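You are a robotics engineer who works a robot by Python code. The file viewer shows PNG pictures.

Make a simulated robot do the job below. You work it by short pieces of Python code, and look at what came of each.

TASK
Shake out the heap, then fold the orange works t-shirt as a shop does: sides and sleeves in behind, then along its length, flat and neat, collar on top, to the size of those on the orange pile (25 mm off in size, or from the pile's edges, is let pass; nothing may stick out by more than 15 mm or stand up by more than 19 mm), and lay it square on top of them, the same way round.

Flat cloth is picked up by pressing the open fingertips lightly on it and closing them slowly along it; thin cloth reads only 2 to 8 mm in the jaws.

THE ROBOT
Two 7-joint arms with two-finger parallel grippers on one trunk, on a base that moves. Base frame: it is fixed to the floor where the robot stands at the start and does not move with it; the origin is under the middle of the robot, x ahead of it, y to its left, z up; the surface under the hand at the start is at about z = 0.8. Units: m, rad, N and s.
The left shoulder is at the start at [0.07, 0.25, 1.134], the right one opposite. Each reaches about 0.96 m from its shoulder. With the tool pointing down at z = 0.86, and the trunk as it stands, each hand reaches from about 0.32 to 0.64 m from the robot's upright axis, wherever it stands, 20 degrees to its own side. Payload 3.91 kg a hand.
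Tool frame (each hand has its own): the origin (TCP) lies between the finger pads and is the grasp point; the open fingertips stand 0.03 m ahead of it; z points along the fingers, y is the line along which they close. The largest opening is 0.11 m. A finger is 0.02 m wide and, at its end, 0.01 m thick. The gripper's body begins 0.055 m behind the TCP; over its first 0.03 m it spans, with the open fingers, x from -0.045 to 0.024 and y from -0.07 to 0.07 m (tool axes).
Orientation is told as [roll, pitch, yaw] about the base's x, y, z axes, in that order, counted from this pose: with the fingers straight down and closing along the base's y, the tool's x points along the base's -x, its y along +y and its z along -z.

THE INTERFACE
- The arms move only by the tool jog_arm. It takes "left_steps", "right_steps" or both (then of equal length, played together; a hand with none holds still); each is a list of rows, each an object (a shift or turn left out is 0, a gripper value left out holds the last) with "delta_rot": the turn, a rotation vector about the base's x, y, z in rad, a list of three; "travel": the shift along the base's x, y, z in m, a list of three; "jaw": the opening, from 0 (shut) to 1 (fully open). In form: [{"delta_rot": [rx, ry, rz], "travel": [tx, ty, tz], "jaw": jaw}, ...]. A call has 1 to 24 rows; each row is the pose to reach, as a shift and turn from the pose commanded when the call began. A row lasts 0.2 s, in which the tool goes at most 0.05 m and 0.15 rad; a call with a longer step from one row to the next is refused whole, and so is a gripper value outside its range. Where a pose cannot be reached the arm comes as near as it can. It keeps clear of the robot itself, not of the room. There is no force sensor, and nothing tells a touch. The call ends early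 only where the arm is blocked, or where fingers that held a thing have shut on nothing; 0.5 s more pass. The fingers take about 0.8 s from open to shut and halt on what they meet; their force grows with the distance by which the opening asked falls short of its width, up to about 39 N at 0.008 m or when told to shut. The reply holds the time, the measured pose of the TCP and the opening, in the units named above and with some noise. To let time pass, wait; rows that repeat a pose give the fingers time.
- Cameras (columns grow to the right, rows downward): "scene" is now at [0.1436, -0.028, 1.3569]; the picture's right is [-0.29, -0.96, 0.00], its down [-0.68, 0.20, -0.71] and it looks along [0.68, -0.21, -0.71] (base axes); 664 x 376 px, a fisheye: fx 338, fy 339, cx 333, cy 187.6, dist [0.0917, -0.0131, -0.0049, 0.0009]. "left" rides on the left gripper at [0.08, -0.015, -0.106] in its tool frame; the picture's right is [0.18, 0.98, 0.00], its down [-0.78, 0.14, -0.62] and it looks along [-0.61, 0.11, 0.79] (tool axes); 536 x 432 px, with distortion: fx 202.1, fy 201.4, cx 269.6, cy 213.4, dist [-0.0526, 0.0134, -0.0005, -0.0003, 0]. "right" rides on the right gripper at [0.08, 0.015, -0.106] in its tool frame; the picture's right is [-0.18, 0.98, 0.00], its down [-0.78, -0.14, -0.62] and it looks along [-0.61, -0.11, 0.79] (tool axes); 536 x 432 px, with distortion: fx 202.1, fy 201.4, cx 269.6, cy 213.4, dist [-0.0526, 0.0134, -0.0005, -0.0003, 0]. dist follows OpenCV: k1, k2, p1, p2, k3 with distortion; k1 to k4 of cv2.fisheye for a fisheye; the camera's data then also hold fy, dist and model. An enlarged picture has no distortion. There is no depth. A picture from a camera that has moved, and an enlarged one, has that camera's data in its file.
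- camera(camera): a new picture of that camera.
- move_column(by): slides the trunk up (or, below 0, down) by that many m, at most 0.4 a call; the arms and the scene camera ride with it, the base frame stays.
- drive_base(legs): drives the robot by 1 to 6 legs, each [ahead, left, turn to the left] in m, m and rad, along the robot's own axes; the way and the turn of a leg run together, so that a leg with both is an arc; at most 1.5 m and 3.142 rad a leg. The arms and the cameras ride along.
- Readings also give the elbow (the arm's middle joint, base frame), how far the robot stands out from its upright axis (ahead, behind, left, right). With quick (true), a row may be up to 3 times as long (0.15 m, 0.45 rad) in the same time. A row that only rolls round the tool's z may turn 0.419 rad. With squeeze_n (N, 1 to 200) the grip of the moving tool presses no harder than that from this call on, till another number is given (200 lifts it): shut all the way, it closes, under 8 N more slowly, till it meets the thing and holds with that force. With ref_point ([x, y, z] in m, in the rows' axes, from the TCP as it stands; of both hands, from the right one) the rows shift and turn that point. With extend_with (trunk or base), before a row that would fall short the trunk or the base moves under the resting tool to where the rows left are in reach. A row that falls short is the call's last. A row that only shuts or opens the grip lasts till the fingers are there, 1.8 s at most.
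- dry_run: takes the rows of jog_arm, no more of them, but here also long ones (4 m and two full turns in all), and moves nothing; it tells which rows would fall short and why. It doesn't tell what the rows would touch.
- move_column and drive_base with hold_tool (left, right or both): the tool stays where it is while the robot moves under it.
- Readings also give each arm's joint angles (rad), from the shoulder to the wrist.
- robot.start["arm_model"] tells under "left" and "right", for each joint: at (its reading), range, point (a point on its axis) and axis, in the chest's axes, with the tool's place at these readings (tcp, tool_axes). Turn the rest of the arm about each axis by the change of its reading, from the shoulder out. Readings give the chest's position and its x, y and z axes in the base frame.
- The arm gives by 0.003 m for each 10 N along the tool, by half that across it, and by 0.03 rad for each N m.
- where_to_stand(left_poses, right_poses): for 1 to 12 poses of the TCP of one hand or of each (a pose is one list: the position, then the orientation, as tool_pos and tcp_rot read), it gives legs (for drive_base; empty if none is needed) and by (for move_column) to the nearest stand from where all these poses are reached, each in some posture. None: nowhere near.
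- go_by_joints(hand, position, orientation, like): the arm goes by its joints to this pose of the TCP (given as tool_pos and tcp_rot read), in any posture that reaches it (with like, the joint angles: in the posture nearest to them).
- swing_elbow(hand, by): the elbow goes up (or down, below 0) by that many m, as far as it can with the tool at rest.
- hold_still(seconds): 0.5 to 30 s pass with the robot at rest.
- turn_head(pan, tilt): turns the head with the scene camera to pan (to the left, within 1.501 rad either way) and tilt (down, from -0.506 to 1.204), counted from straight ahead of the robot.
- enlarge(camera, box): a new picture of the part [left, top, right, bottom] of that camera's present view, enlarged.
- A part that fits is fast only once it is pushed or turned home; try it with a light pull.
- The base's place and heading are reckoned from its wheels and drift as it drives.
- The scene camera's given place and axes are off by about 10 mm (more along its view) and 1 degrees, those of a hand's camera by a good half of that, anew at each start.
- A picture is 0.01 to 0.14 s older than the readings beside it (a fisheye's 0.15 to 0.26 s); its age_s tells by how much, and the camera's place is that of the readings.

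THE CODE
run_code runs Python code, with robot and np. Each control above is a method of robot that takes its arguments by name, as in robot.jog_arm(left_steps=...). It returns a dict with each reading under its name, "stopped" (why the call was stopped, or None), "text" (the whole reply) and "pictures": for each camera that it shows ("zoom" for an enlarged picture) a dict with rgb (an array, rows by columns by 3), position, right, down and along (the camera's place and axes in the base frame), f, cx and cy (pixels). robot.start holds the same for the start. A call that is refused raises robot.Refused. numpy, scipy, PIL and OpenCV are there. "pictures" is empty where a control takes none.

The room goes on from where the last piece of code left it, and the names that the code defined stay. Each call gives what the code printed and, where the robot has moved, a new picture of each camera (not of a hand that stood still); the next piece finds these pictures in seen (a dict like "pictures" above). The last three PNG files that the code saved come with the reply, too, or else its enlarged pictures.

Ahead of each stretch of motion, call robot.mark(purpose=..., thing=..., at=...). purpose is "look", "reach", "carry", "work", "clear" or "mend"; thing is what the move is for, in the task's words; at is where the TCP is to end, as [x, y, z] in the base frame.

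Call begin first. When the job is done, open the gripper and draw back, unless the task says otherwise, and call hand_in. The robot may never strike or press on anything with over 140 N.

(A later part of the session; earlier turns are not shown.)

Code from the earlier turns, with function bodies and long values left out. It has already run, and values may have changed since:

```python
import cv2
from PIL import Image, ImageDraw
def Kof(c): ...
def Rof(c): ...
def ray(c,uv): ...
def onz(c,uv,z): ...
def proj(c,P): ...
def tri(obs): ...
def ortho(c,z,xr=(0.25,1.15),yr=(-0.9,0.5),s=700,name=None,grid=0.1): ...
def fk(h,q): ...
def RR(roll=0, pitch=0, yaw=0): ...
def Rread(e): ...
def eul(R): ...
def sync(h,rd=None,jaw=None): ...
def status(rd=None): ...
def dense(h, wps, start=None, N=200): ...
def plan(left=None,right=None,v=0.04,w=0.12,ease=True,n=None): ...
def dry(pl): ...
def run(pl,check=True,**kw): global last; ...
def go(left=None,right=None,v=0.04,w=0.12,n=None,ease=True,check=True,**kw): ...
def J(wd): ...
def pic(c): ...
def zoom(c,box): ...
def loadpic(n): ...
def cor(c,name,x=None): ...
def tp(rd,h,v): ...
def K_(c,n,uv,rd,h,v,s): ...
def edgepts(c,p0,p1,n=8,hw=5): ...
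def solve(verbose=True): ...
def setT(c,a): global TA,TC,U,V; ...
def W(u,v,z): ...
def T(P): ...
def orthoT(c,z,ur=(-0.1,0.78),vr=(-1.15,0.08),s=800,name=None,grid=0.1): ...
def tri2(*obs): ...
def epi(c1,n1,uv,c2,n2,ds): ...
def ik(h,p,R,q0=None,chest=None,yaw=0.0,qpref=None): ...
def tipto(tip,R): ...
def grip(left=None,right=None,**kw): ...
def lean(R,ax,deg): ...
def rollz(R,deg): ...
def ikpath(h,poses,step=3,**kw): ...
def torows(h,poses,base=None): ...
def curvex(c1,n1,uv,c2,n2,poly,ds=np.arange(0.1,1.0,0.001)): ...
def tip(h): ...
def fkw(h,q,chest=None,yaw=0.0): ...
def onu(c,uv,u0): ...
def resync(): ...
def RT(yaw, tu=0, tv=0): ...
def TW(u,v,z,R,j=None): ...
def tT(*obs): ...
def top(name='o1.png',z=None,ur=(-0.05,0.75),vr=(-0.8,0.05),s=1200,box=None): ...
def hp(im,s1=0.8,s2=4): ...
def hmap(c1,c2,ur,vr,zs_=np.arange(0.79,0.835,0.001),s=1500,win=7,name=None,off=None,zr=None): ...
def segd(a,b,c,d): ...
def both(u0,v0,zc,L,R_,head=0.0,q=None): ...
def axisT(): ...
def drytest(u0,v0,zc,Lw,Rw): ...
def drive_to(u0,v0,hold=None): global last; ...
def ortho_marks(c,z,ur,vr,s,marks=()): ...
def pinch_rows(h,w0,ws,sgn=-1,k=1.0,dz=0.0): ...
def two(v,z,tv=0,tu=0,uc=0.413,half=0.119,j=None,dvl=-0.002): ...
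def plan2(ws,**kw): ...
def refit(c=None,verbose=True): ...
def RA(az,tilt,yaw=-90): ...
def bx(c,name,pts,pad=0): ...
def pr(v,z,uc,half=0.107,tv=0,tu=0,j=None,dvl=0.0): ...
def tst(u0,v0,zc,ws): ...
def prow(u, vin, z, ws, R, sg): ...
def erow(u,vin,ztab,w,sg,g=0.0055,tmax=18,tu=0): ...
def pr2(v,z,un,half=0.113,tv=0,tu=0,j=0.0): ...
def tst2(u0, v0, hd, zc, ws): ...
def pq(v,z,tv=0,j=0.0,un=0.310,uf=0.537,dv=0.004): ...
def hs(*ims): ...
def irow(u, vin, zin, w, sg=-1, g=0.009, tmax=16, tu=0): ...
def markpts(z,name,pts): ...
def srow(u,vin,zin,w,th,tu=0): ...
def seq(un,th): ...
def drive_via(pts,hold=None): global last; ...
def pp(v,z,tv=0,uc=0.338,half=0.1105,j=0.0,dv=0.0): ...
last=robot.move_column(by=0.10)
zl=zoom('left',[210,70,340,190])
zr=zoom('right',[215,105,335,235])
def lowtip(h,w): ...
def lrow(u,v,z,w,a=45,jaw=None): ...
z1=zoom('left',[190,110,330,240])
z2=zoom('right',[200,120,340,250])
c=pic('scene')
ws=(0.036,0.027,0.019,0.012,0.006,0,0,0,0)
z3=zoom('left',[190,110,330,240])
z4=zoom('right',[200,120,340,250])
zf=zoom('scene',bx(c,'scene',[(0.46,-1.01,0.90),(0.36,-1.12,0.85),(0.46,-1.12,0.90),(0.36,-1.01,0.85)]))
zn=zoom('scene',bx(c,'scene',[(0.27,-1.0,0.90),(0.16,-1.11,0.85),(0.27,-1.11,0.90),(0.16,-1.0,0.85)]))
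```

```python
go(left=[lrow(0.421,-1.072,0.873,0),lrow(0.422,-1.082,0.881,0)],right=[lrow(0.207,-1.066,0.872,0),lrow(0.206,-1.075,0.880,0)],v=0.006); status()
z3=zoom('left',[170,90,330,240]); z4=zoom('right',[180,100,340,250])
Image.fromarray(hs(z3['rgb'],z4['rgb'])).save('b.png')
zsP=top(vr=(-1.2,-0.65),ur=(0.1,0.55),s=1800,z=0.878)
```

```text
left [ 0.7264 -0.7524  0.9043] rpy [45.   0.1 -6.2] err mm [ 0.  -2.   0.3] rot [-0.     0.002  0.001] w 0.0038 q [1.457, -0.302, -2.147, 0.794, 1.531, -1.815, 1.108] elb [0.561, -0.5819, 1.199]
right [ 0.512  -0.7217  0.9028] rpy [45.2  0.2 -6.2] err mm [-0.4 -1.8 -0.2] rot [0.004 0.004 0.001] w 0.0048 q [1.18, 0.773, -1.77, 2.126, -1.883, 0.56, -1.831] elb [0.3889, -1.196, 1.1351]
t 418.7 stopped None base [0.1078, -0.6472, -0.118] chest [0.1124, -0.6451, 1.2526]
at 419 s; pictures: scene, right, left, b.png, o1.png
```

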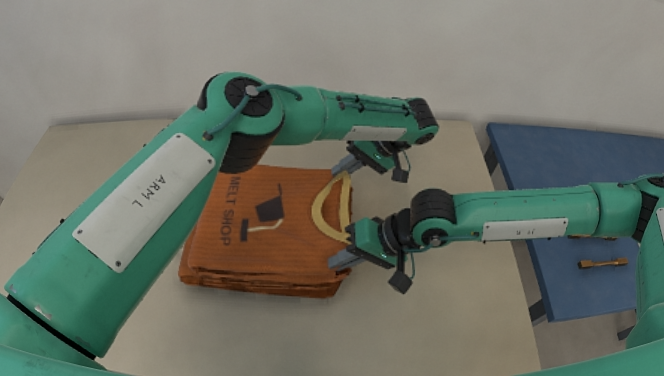

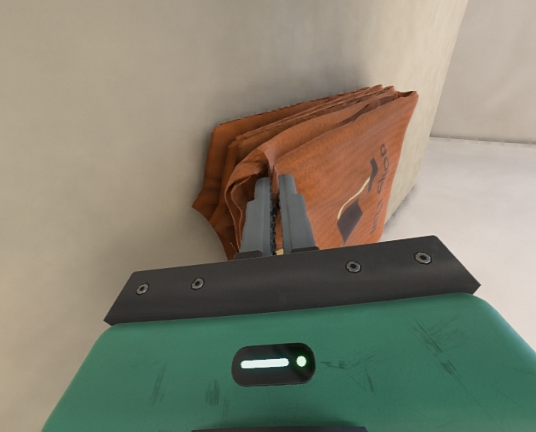

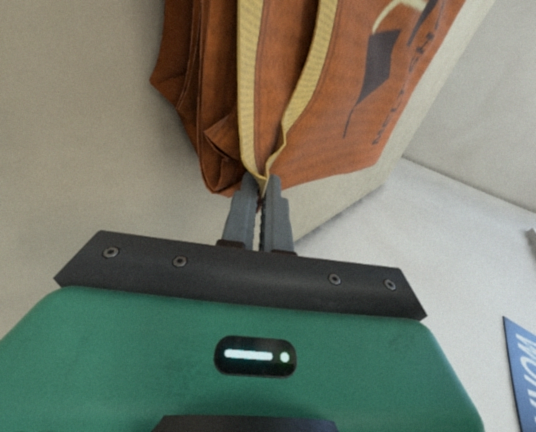

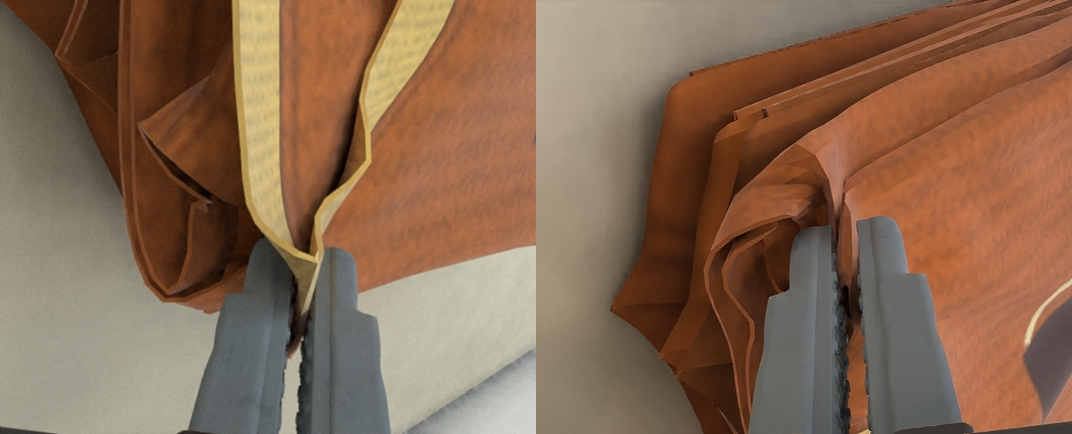

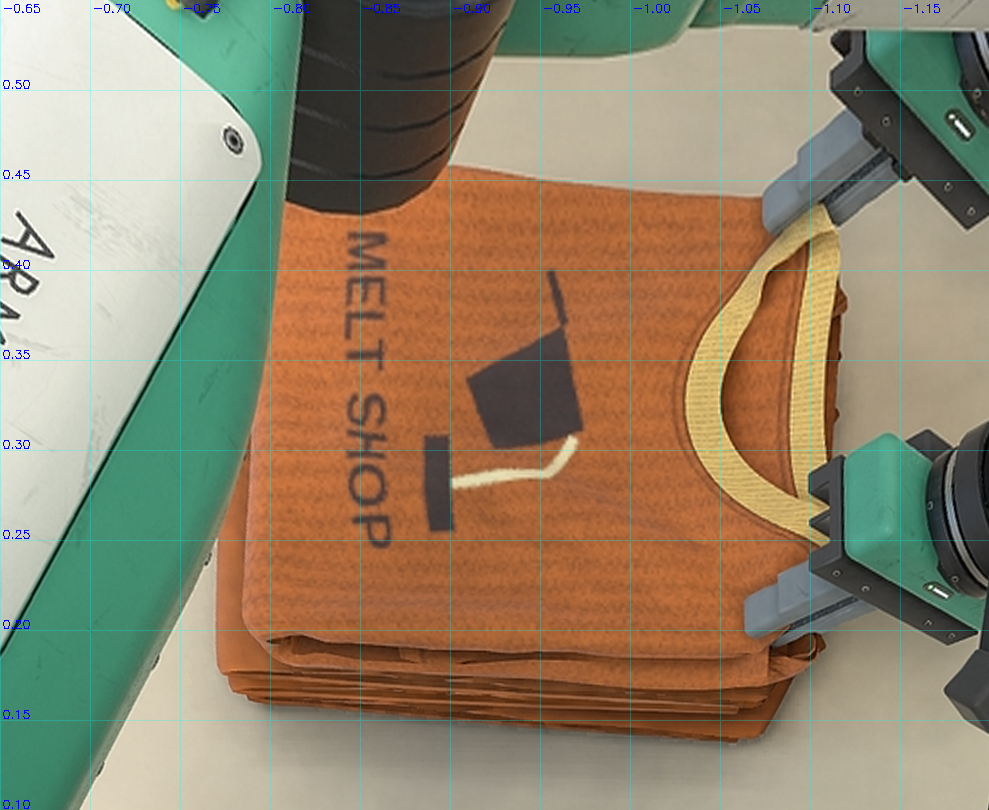

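```python
go(left=[lrow(0.422,-1.082,0.912,0)],right=[lrow(0.206,-1.073,0.911,0)],v=0.008); status()
z3=zoom('left',[150,60,330,240]); z4=zoom('right',[160,80,340,250])
Image.fromarray(cv2.resize(hs(z3['rgb'],z4['rgb']),None,fx=1.3,fy=1.3,interpolation=cv2.INTER_CUBIC)).save('b.png')
b10=bx(c,'scene',[(0.26,-0.74,0.92),(0.16,-1.14,0.82),(0.26,-1.14,0.92),(0.16,-0.74,0.82)])
zs=zoom('scene',b10); Image.fromarray(cv2.resize(zs['rgb'],None,fx=2,fy=2,interpolation=cv2.INTER_CUBIC)[380:950]).save('a.png')
```

```text
left [ 0.727  -0.7527  0.9352] rpy [44.9  0.1 -6.2] err mm [ 0.6 -2.3  0.2] rot [-0.001  0.002  0.001] w 0.0038 q [1.51, -0.279, -2.108, 0.852, 1.541, -1.852, 1.119] elb [0.5681, -0.575, 1.2201]
right [ 0.5126 -0.7207  0.9335] rpy [45.1  0.2 -6.2] err mm [-0.1 -2.8 -0.5] rot [0.002 0.004 0.001] w 0.0048 q [1.222, 0.784, -1.738, 2.171, -1.852, 0.604, -1.799] elb [0.3909, -1.2, 1.1479]
t 421.0 stopped None base [0.1078, -0.6472, -0.118] chest [0.1124, -0.6451, 1.2526]
at 421 s; pictures: scene, right, left, b.png, a.png
```

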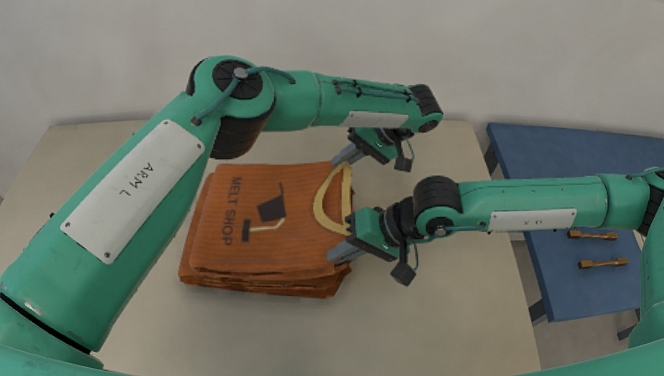

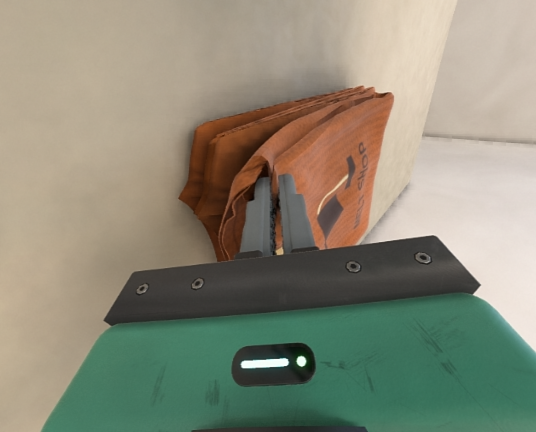

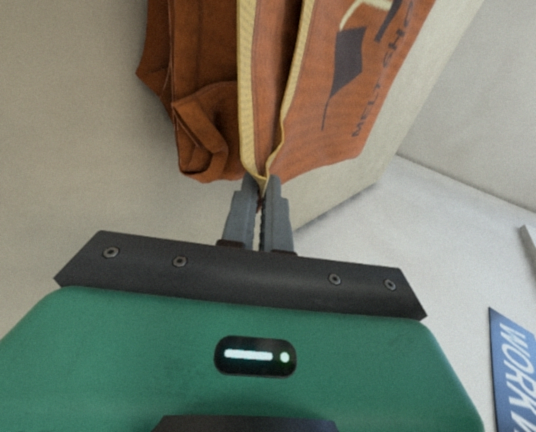

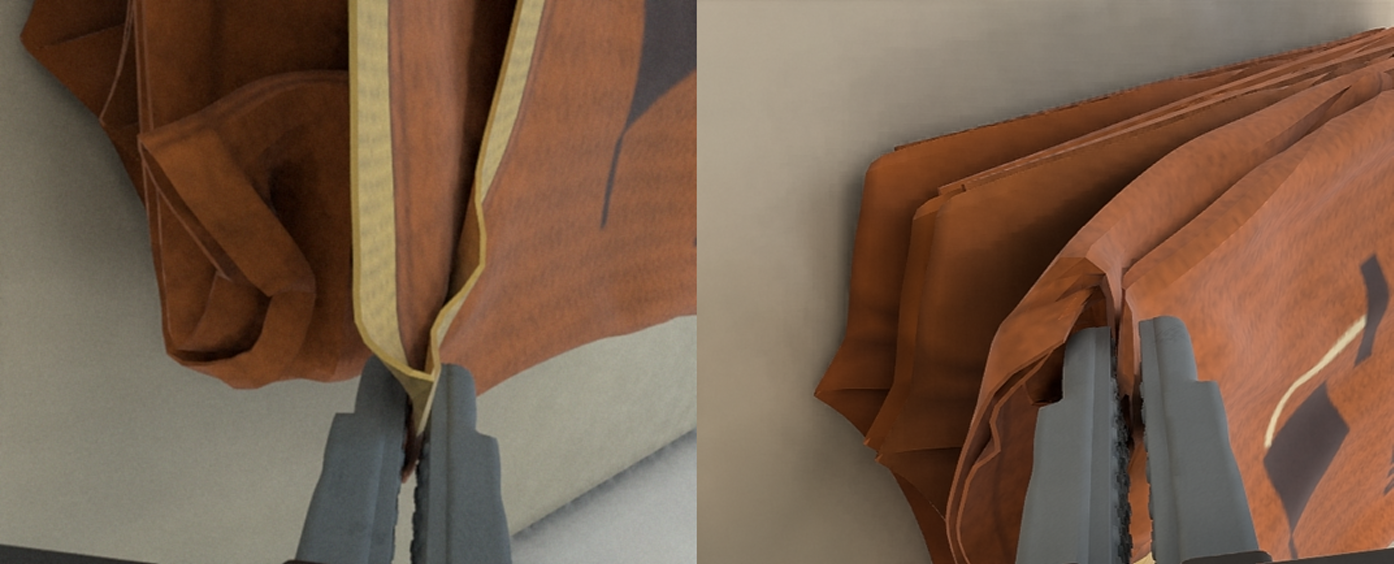

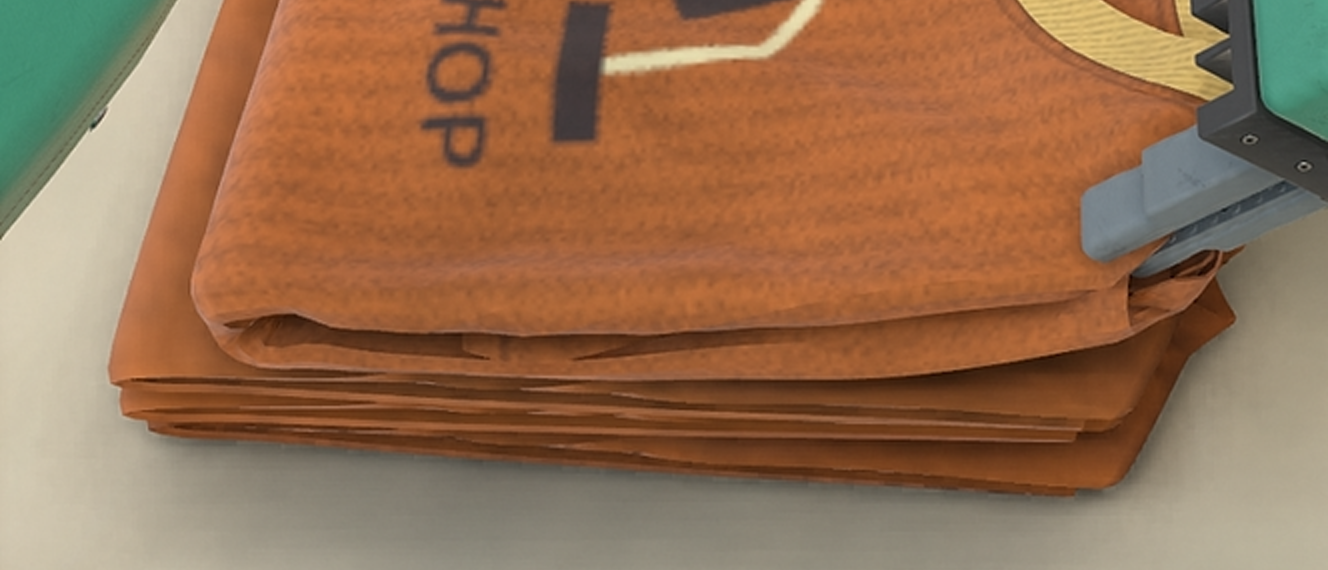

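```python
run({'right':[lrow(0.206,-1.069,0.910,0),lrow(0.206,-1.069,0.910,0.0125),lrow(0.206,-1.069,0.910,0.0125),lrow(0.206,-1.069,0.910,0.0125)]}); status()
z4=zoom('right',[160,80,340,250])
zs=zoom('scene',b10); Image.fromarray(cv2.resize(zs['rgb'],None,fx=2,fy=2,interpolation=cv2.INTER_CUBIC)[380:950]).save('a.png')
Image.fromarray(cv2.resize(z4['rgb'],None,fx=1.5,fy=1.5,interpolation=cv2.INTER_CUBIC)).save('b.png')
```

```text
left [ 0.7263 -0.7531  0.9352] rpy [44.9  0.1 -6.2] err mm [-0.1 -2.7  0.2] rot [-0.001  0.002  0.001] w 0.0038 q [1.511, -0.279, -2.108, 0.855, 1.541, -1.852, 1.121] elb [0.568, -0.5741, 1.22]
right [ 0.5132 -0.7143  0.9354] rpy [45.2 -0.2 -6.2] err mm [-0.2 -3.  -0.2] rot [ 0.003 -0.003  0.001] w 0.0128 q [1.218, 0.77, -1.731, 2.173, -1.88, 0.611, -1.772] elb [0.395, -1.1951, 1.146]
t 425.7 stopped None base [0.1078, -0.6472, -0.118] chest [0.1124, -0.6453, 1.2526]
at 426 s; pictures: scene, right, a.png, b.png
```

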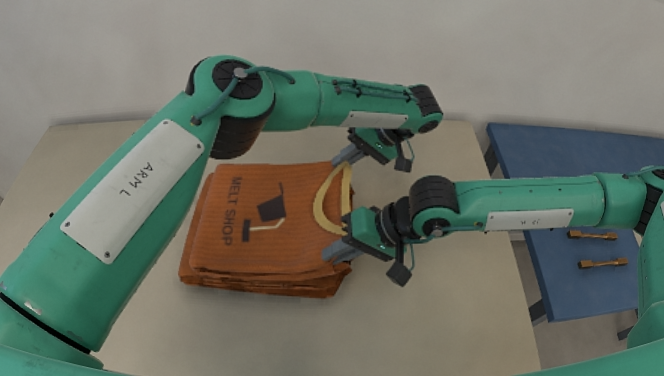

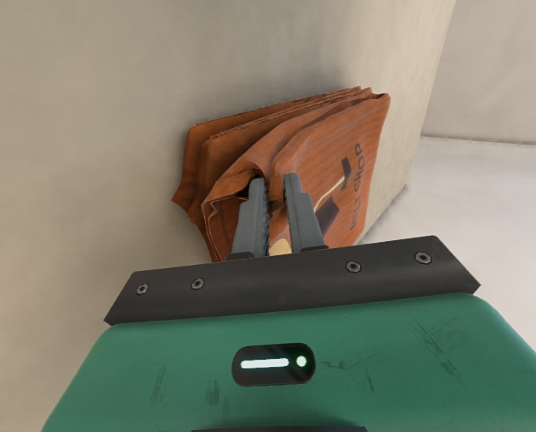

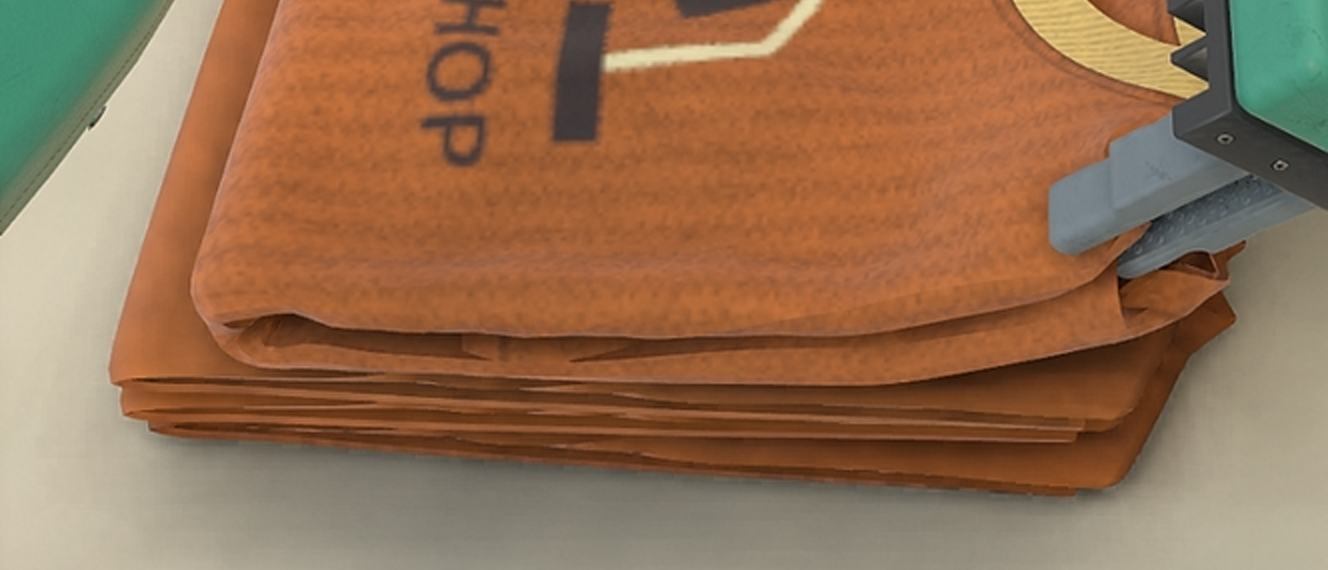

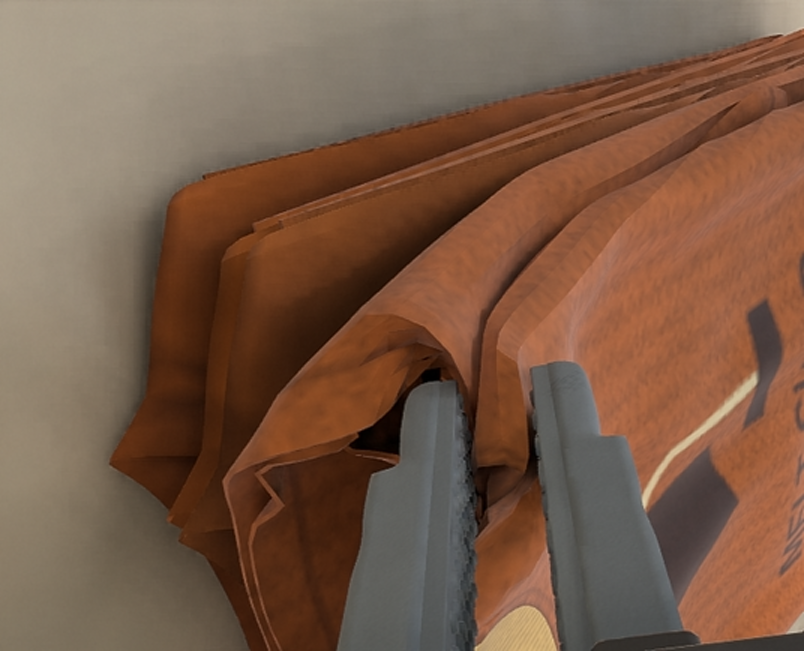

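```python
run({'right':[lrow(0.206,-1.069,0.911,0.016,42),lrow(0.206,-1.070,0.913,0.018,37),lrow(0.206,-1.071,0.915,0.018,33)]}); status()
z4=zoom('right',[160,80,340,250])
zs=zoom('scene',b10); Image.fromarray(cv2.resize(zs['rgb'],None,fx=2,fy=2,interpolation=cv2.INTER_CUBIC)[380:950]).save('a.png')
Image.fromarray(cv2.resize(z4['rgb'],None,fx=1.5,fy=1.5,interpolation=cv2.INTER_CUBIC)).save('b.png')
```

```text
left [ 0.7266 -0.7525  0.9354] rpy [44.9  0.1 -6.2] err mm [ 0.2 -2.1  0.4] rot [-0.001  0.002  0.001] w 0.0038 q [1.511, -0.278, -2.108, 0.857, 1.539, -1.852, 1.122] elb [0.568, -0.5741, 1.22]
right [ 0.5135 -0.7077  0.945 ] rpy [33.2  0.2 -6.3] err mm [-0.5 -2.3 -0.1] rot [ 0.004  0.003 -0.001] w 0.0179 q [1.326, 0.668, -1.754, 2.183, -1.909, 0.836, -1.597] elb [0.432, -1.168, 1.1711]
t 430.2 stopped None base [0.1078, -0.6472, -0.118] chest [0.1126, -0.6448, 1.2526]
at 430 s; pictures: scene, right, a.png, b.png
```

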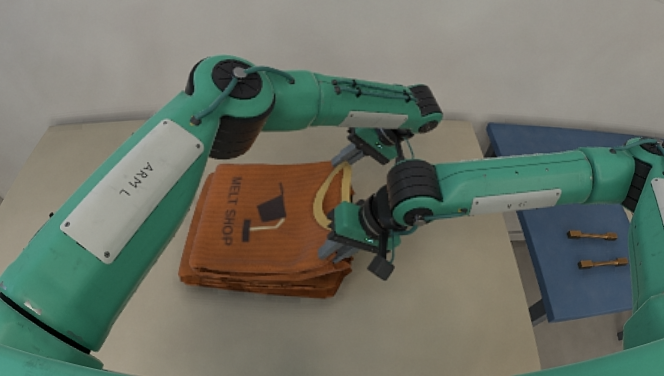

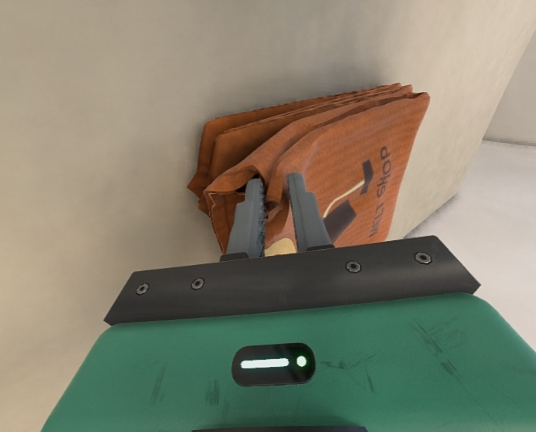

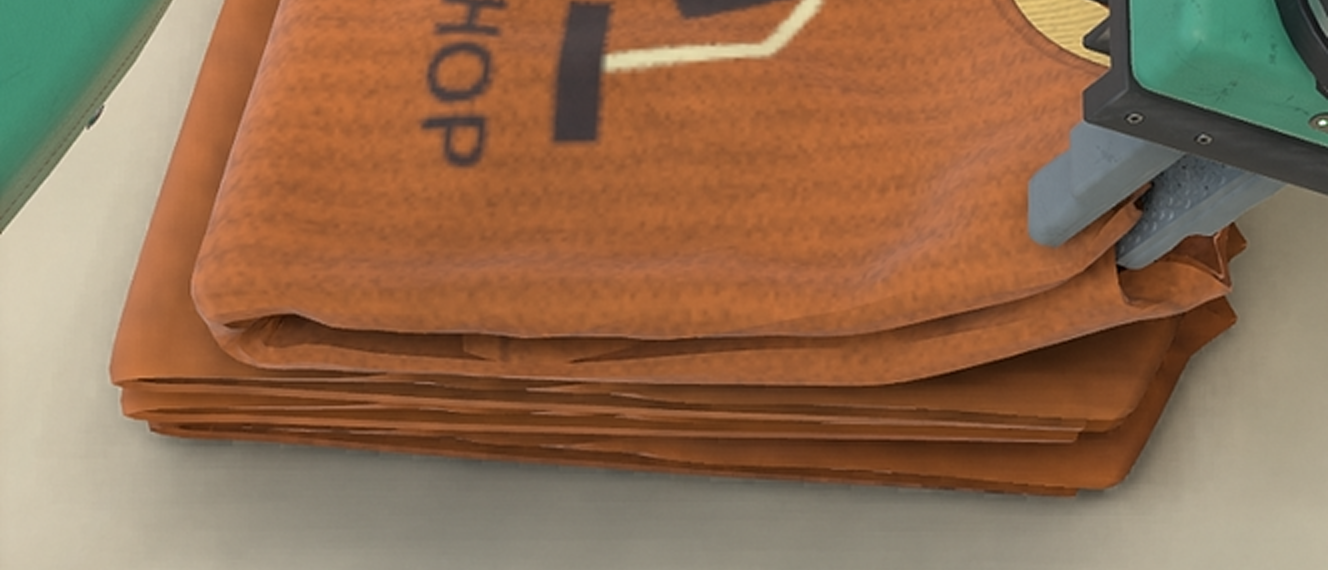

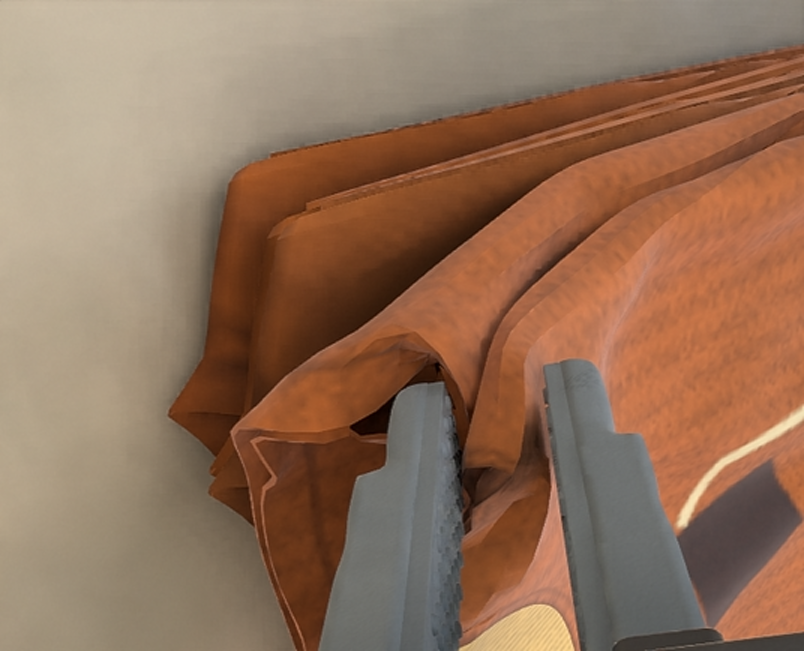

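```python
go(left=[lrow(0.422,-1.083,0.895,0),lrow(0.422,-1.083,0.890,0),lrow(0.422,-1.083,0.890,0)],right=[lrow(0.206,-1.074,0.878,0.03,38),lrow(0.206,-1.104,0.886,0.034,38),lrow(0.206,-1.118,0.912,0.036,38)],v=0.009,w=0.08); status()
z4=zoom('right',[180,80,360,250])
zs=zoom('scene',b10); Image.fromarray(cv2.resize(zs['rgb'],None,fx=2,fy=2,interpolation=cv2.INTER_CUBIC)[380:950]).save('a.png')
Image.fromarray(cv2.resize(z4['rgb'],None,fx=1.5,fy=1.5,interpolation=cv2.INTER_CUBIC)).save('b.png')
zsP=top(vr=(-1.2,-0.65),ur=(0.1,0.55),s=1800,z=0.878)
```

```text
left [ 0.7262 -0.7537  0.9132] rpy [45.   0.1 -6.2] err mm [-0.1 -2.3  0.2] rot [-0.     0.002  0.001] w 0.0038 q [1.478, -0.3, -2.145, 0.812, 1.545, -1.822, 1.112] elb [0.5631, -0.5812, 1.206]
right [ 0.5091 -0.7495  0.9467] rpy [38.   0.  -6.3] err mm [-0.3 -1.9 -0. ] rot [-0.     0.    -0.001] w 0.0346 q [1.302, 0.824, -1.749, 2.218, -1.826, 0.737, -1.772] elb [0.3859, -1.2109, 1.1731]
t 436.4 stopped None base [0.1078, -0.6472, -0.118] chest [0.1126, -0.6451, 1.2515]
at 437 s; pictures: scene, right, left, a.png, b.png, o1.png
```

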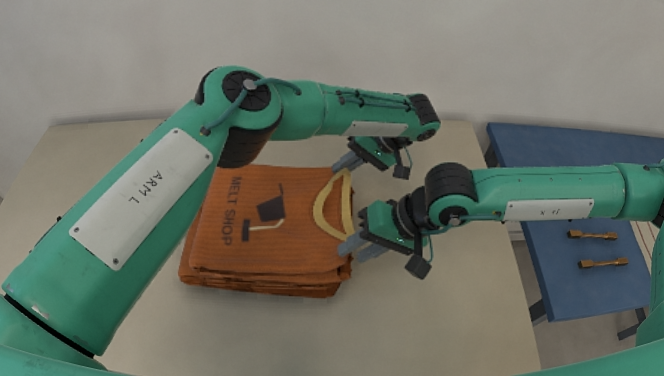

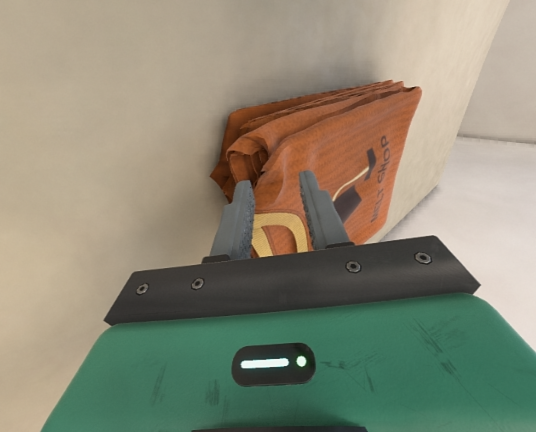

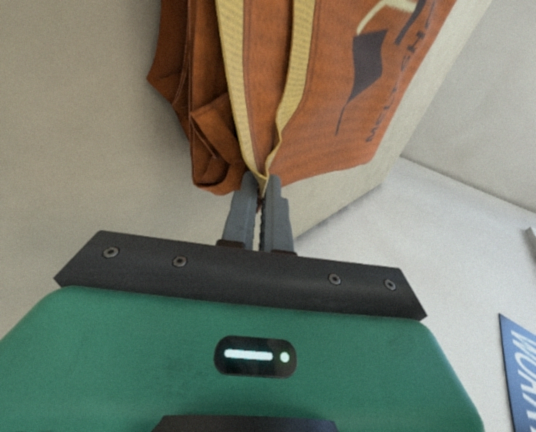

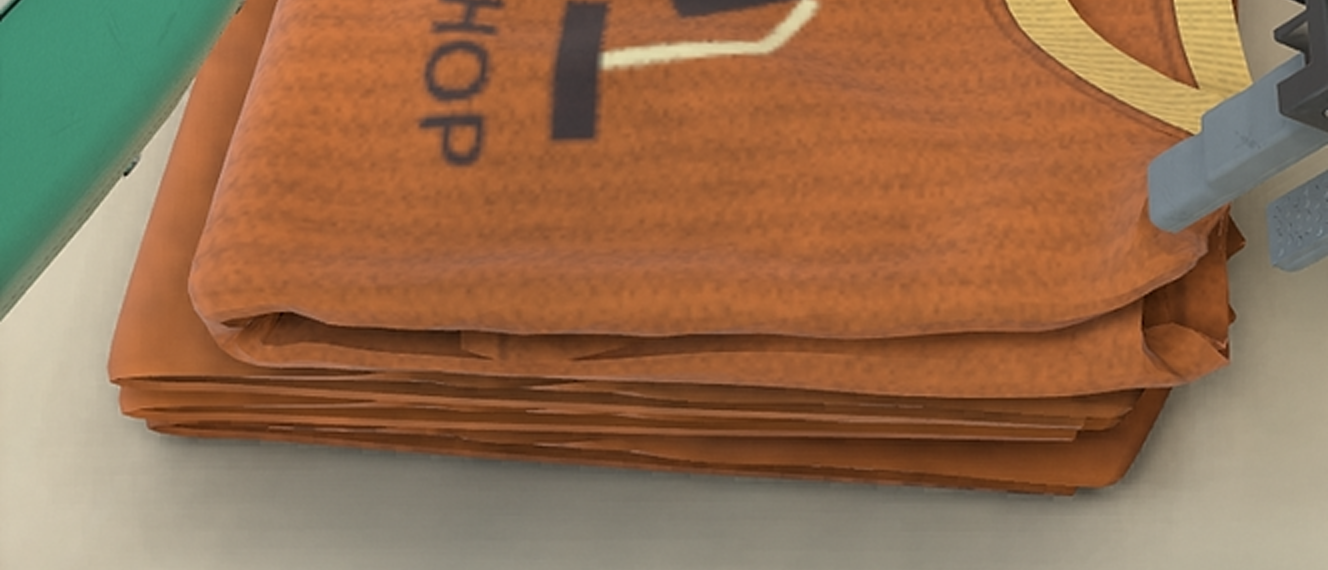

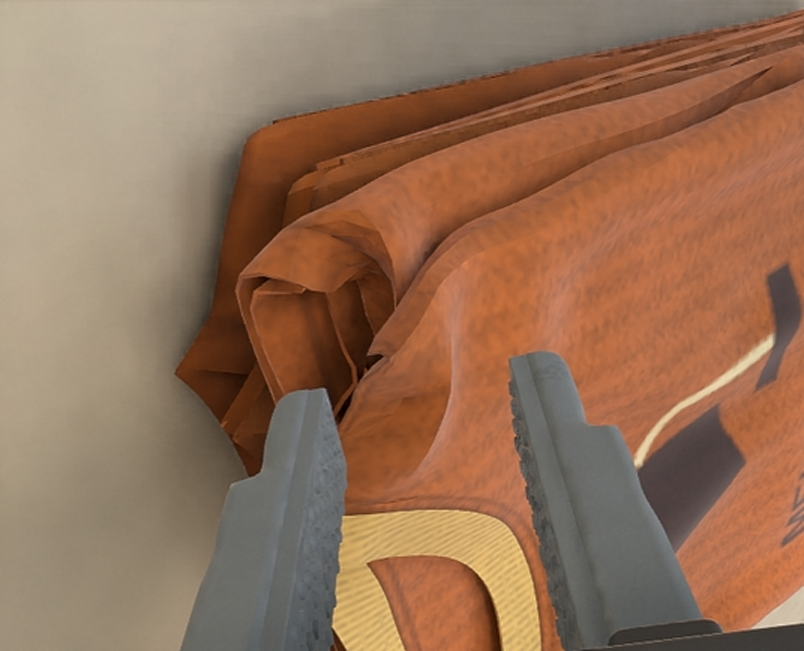

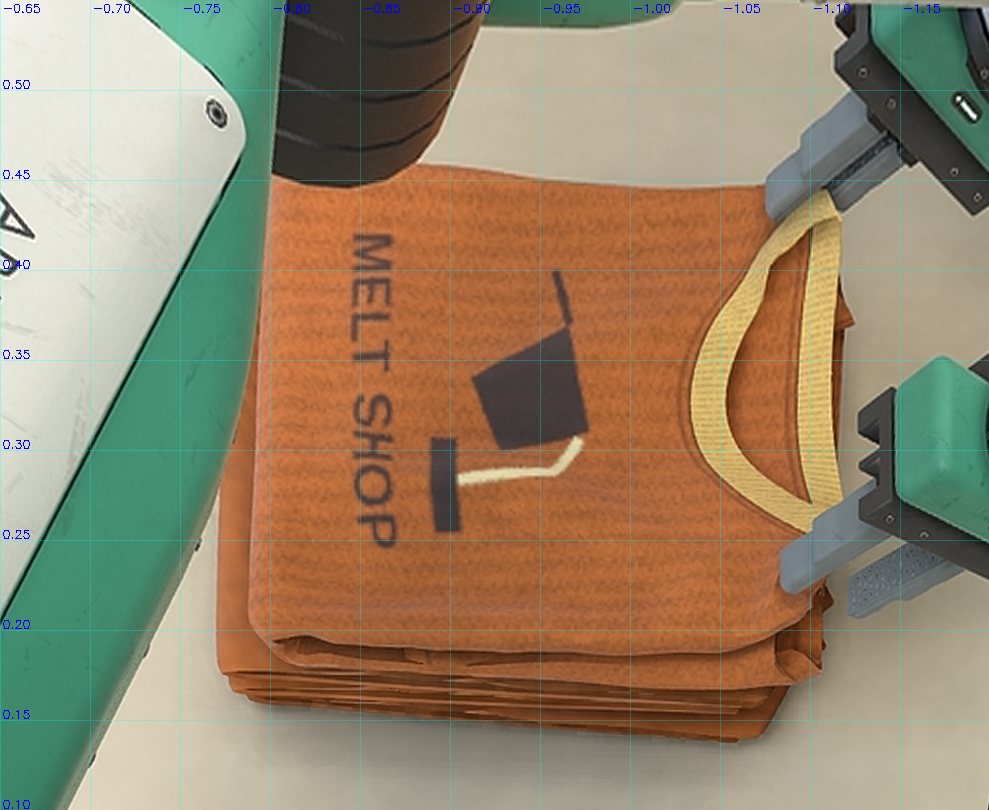

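```python
robot.mark(purpose='clear',thing='far shoulder of the orange works t-shirt',at=list(map(float,lrow(0.422,-1.125,0.915,0.034,38)[0])))
run({'left':[lrow(0.423,-1.083,0.881,0),lrow(0.423,-1.083,0.875,0),lrow(0.423,-1.083,0.874,0.014),lrow(0.423,-1.083,0.874,0.024),lrow(0.423,-1.083,0.874,0.032,44)]})
go(left=[lrow(0.423,-1.105,0.875,0.032,41),lrow(0.422,-1.122,0.884,0.032,38),lrow(0.42,-1.125,0.92,0.034,33)],v=0.009,w=0.08); status()
c=pic('scene'); zsP=top(vr=(-1.2,-0.65),ur=(0.1,0.55),s=1800,z=0.878)
zl2=zoom('left',[190,0,480,200]); zr2=zoom('right',[210,70,450,255])
def hm2(zs,zl,zr,vr=(-1.15,-0.76),name='c.png',zz=np.arange(0.855,0.92,0.001)):
    Z1,Q1=hmap(cor(zs,'scene'),cor(zl,'left'),(0.30,0.48),vr,zs_=zz,s=1700,win=7,name='c1.png')
    Z2,Q2=hmap(cor(zs,'scene'),cor(zr,'right'),(0.16,0.34),vr,zs_=zz,s=1700,win=7,name='c2.png')
    Image.fromarray(np.vstack([np.array(Image.open('c1.png')),np.array(Image.open('c2.png'))])).save(name)
    return Z1,Q1,Z2,Q2
hm2(zsP,zl2,zr2)
z3=zoom('left',[200,80,340,210]); z4=zoom('right',[200,110,340,240])
Image.fromarray(cv2.resize(hs(z3['rgb'],z4['rgb']),None,fx=1.3,fy=1.3,interpolation=cv2.INTER_CUBIC)).save('b.png')
Image.open('o1.png').save('o1.png')
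```

```text
left [ 0.7214 -0.7789  0.955 ] rpy [33.3  0.1 -6.3] err mm [-0.2 -3.2  0.6] rot [ 0.005  0.    -0.001] w 0.0323 q [1.564, -0.223, -2.011, 0.949, 1.595, -1.745, 1.164] elb [0.5781, -0.5551, 1.241]
right [ 0.5091 -0.7497  0.9464] rpy [38.   0.1 -6.3] err mm [-0.3 -2.1 -0.3] rot [-0.     0.002 -0.001] w 0.0346 q [1.302, 0.826, -1.749, 2.218, -1.827, 0.735, -1.773] elb [0.3859, -1.2109, 1.1731]
t 440.7 stopped None base [0.1078, -0.6472, -0.118] chest [0.1126, -0.6451, 1.2519]
off 0.002 parallax [-0.47  1.38] meanQ 0.54376316
off 0.004 parallax [0.29 1.35] meanQ 0.51225156
at 441 s; pictures: scene, left, c.png, b.png, o1.png
```

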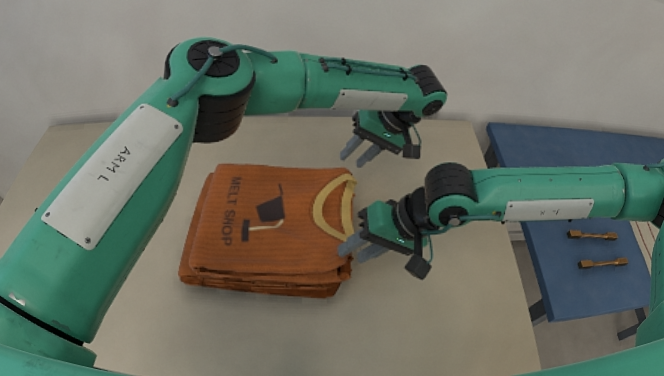

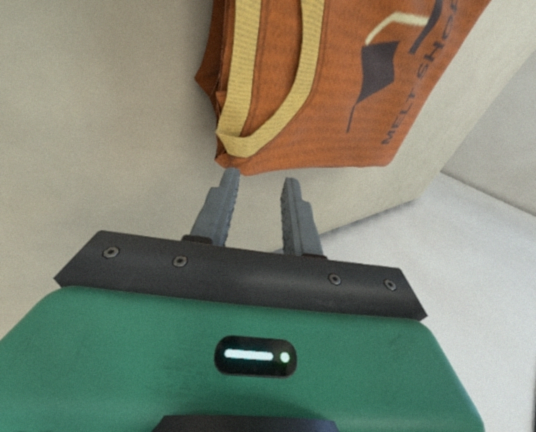

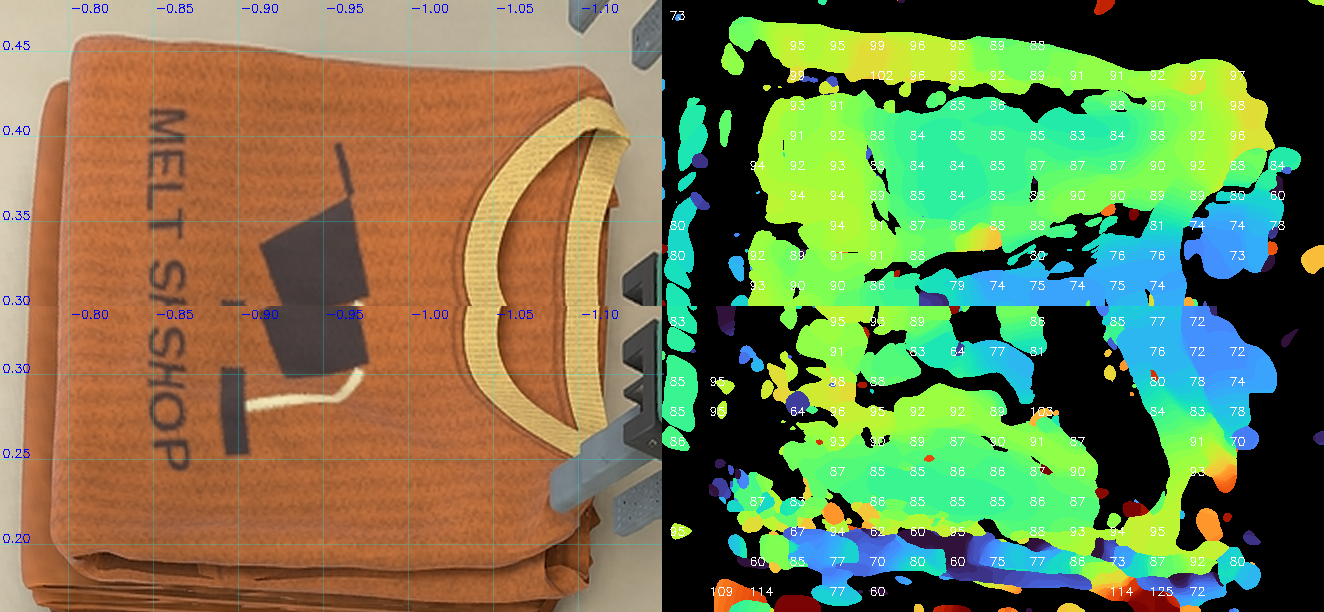

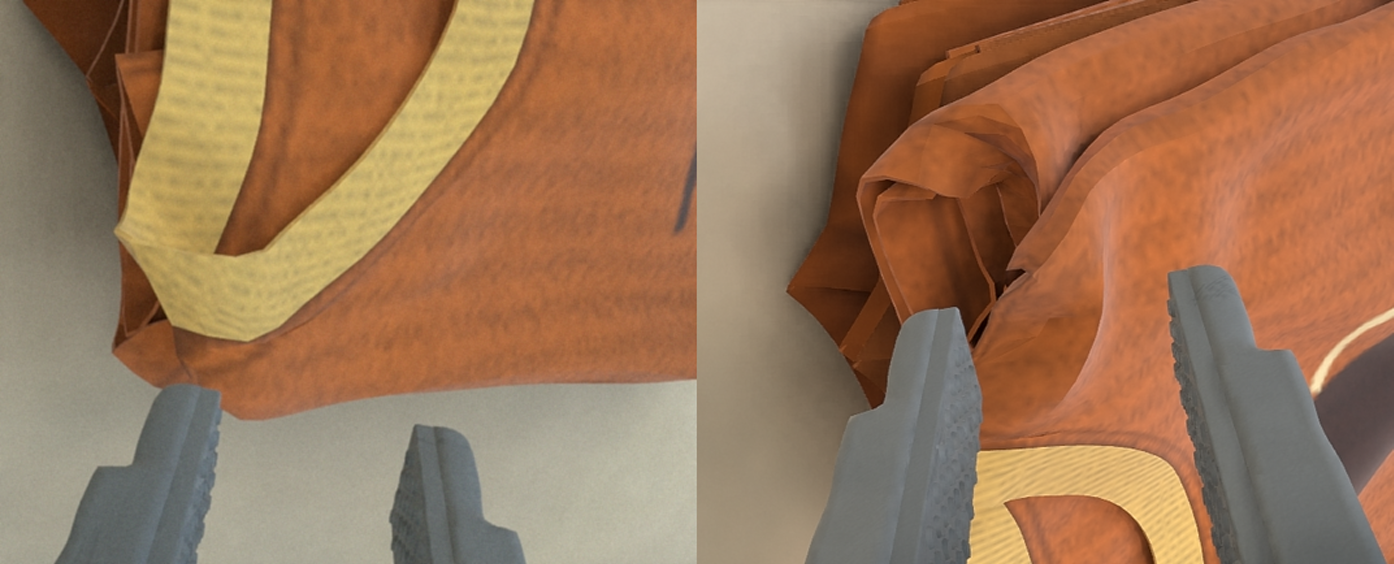

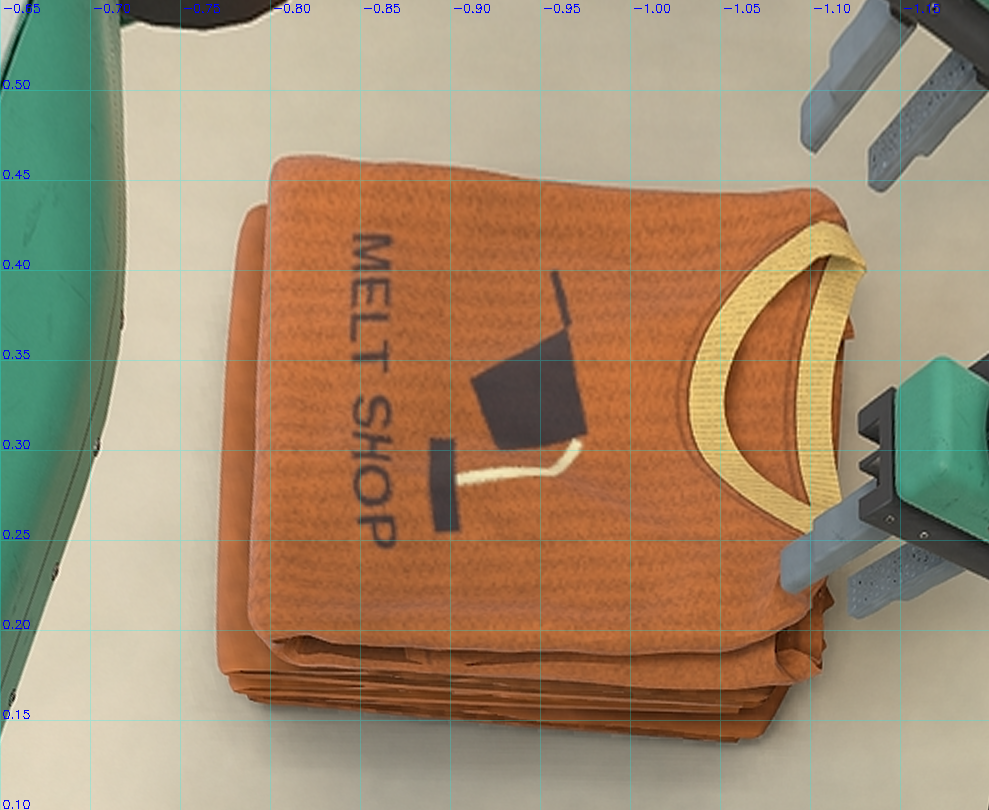

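```python
def P(u,v,z,w,tv=0,tu=0,yaw=0): return TW(u,v+0.0025,z,RT(yaw,tu,tv),J(w))
robot.mark(purpose='work',thing='shoulders of the orange works t-shirt (pat flat)',at=list(map(float,P(0.418,-1.09,0.870,0.014)[0])))
go(left=[P(0.419,-1.10,0.928,0.02,15),P(0.418,-1.092,0.912,0.014,2)],right=[P(0.208,-1.10,0.935,0.02,17),P(0.209,-1.084,0.918,0.014,2)],v=0.02,w=0.12)
go(left=[P(0.418,-1.092,0.871,0.014)],right=[P(0.209,-1.084,0.872,0.014)],v=0.01); status()
c=pic('scene'); za=zoom('scene',bx(c,'scene',[(0.27,-1.03,0.91),(0.16,-1.14,0.85),(0.27,-1.14,0.91),(0.16,-1.03,0.85)]))
robot.mark(purpose='reach',thing='folded end of the orange works t-shirt',at=list(map(float,P(0.42,-0.80,0.92,0.05)[0])))
go(left=[P(0.418,-1.092,0.915,0.014),P(0.42,-1.05,0.945,0.025)],right=[P(0.209,-1.084,0.915,0.014),P(0.21,-1.04,0.945,0.025)],v=0.02); 
c=pic('scene'); zsP=top(vr=(-1.2,-0.65),ur=(0.1,0.55),s=1800,z=0.878)
zb=zoom('scene',bx(c,'scene',[(0.27,-1.03,0.91),(0.16,-1.14,0.85),(0.27,-1.14,0.91),(0.16,-1.03,0.85)]))
z3=zoom('left',[120,60,300,220]); z4=zoom('right',[120,90,300,250])
Image.fromarray(cv2.resize(hs(z3['rgb'],z4['rgb']),None,fx=1.3,fy=1.3,interpolation=cv2.INTER_CUBIC)).save('b.png')
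Image.fromarray(hs(za['rgb'],zb['rgb'])).save('a.png')
```

```text
left [ 0.7229 -0.7426  0.9022] rpy [ 0.1  0.1 -6.4] err mm [-0.5 -2.   1.2] rot [ 0.001  0.002 -0.002] w 0.0141 q [1.48, 0.154, -1.864, 1.318, 1.555, -1.251, 1.19] elb [0.6059, -0.4091, 1.2118]
right [ 0.5163 -0.7116  0.9019] rpy [-0.2  0.  -6.2] err mm [-0.3 -1.7 -0.1] rot [-0.004  0.     0.001] w 0.0144 q [1.45, 0.353, -1.902, 2.03, -1.85, 1.297, -1.417] elb [0.5079, -1.0649, 1.201]
t 444.5 stopped None base [0.1078, -0.6472, -0.118] chest [0.113, -0.6436, 1.2535]
at 447 s; pictures: scene, right, left, o1.png, b.png, a.png
```

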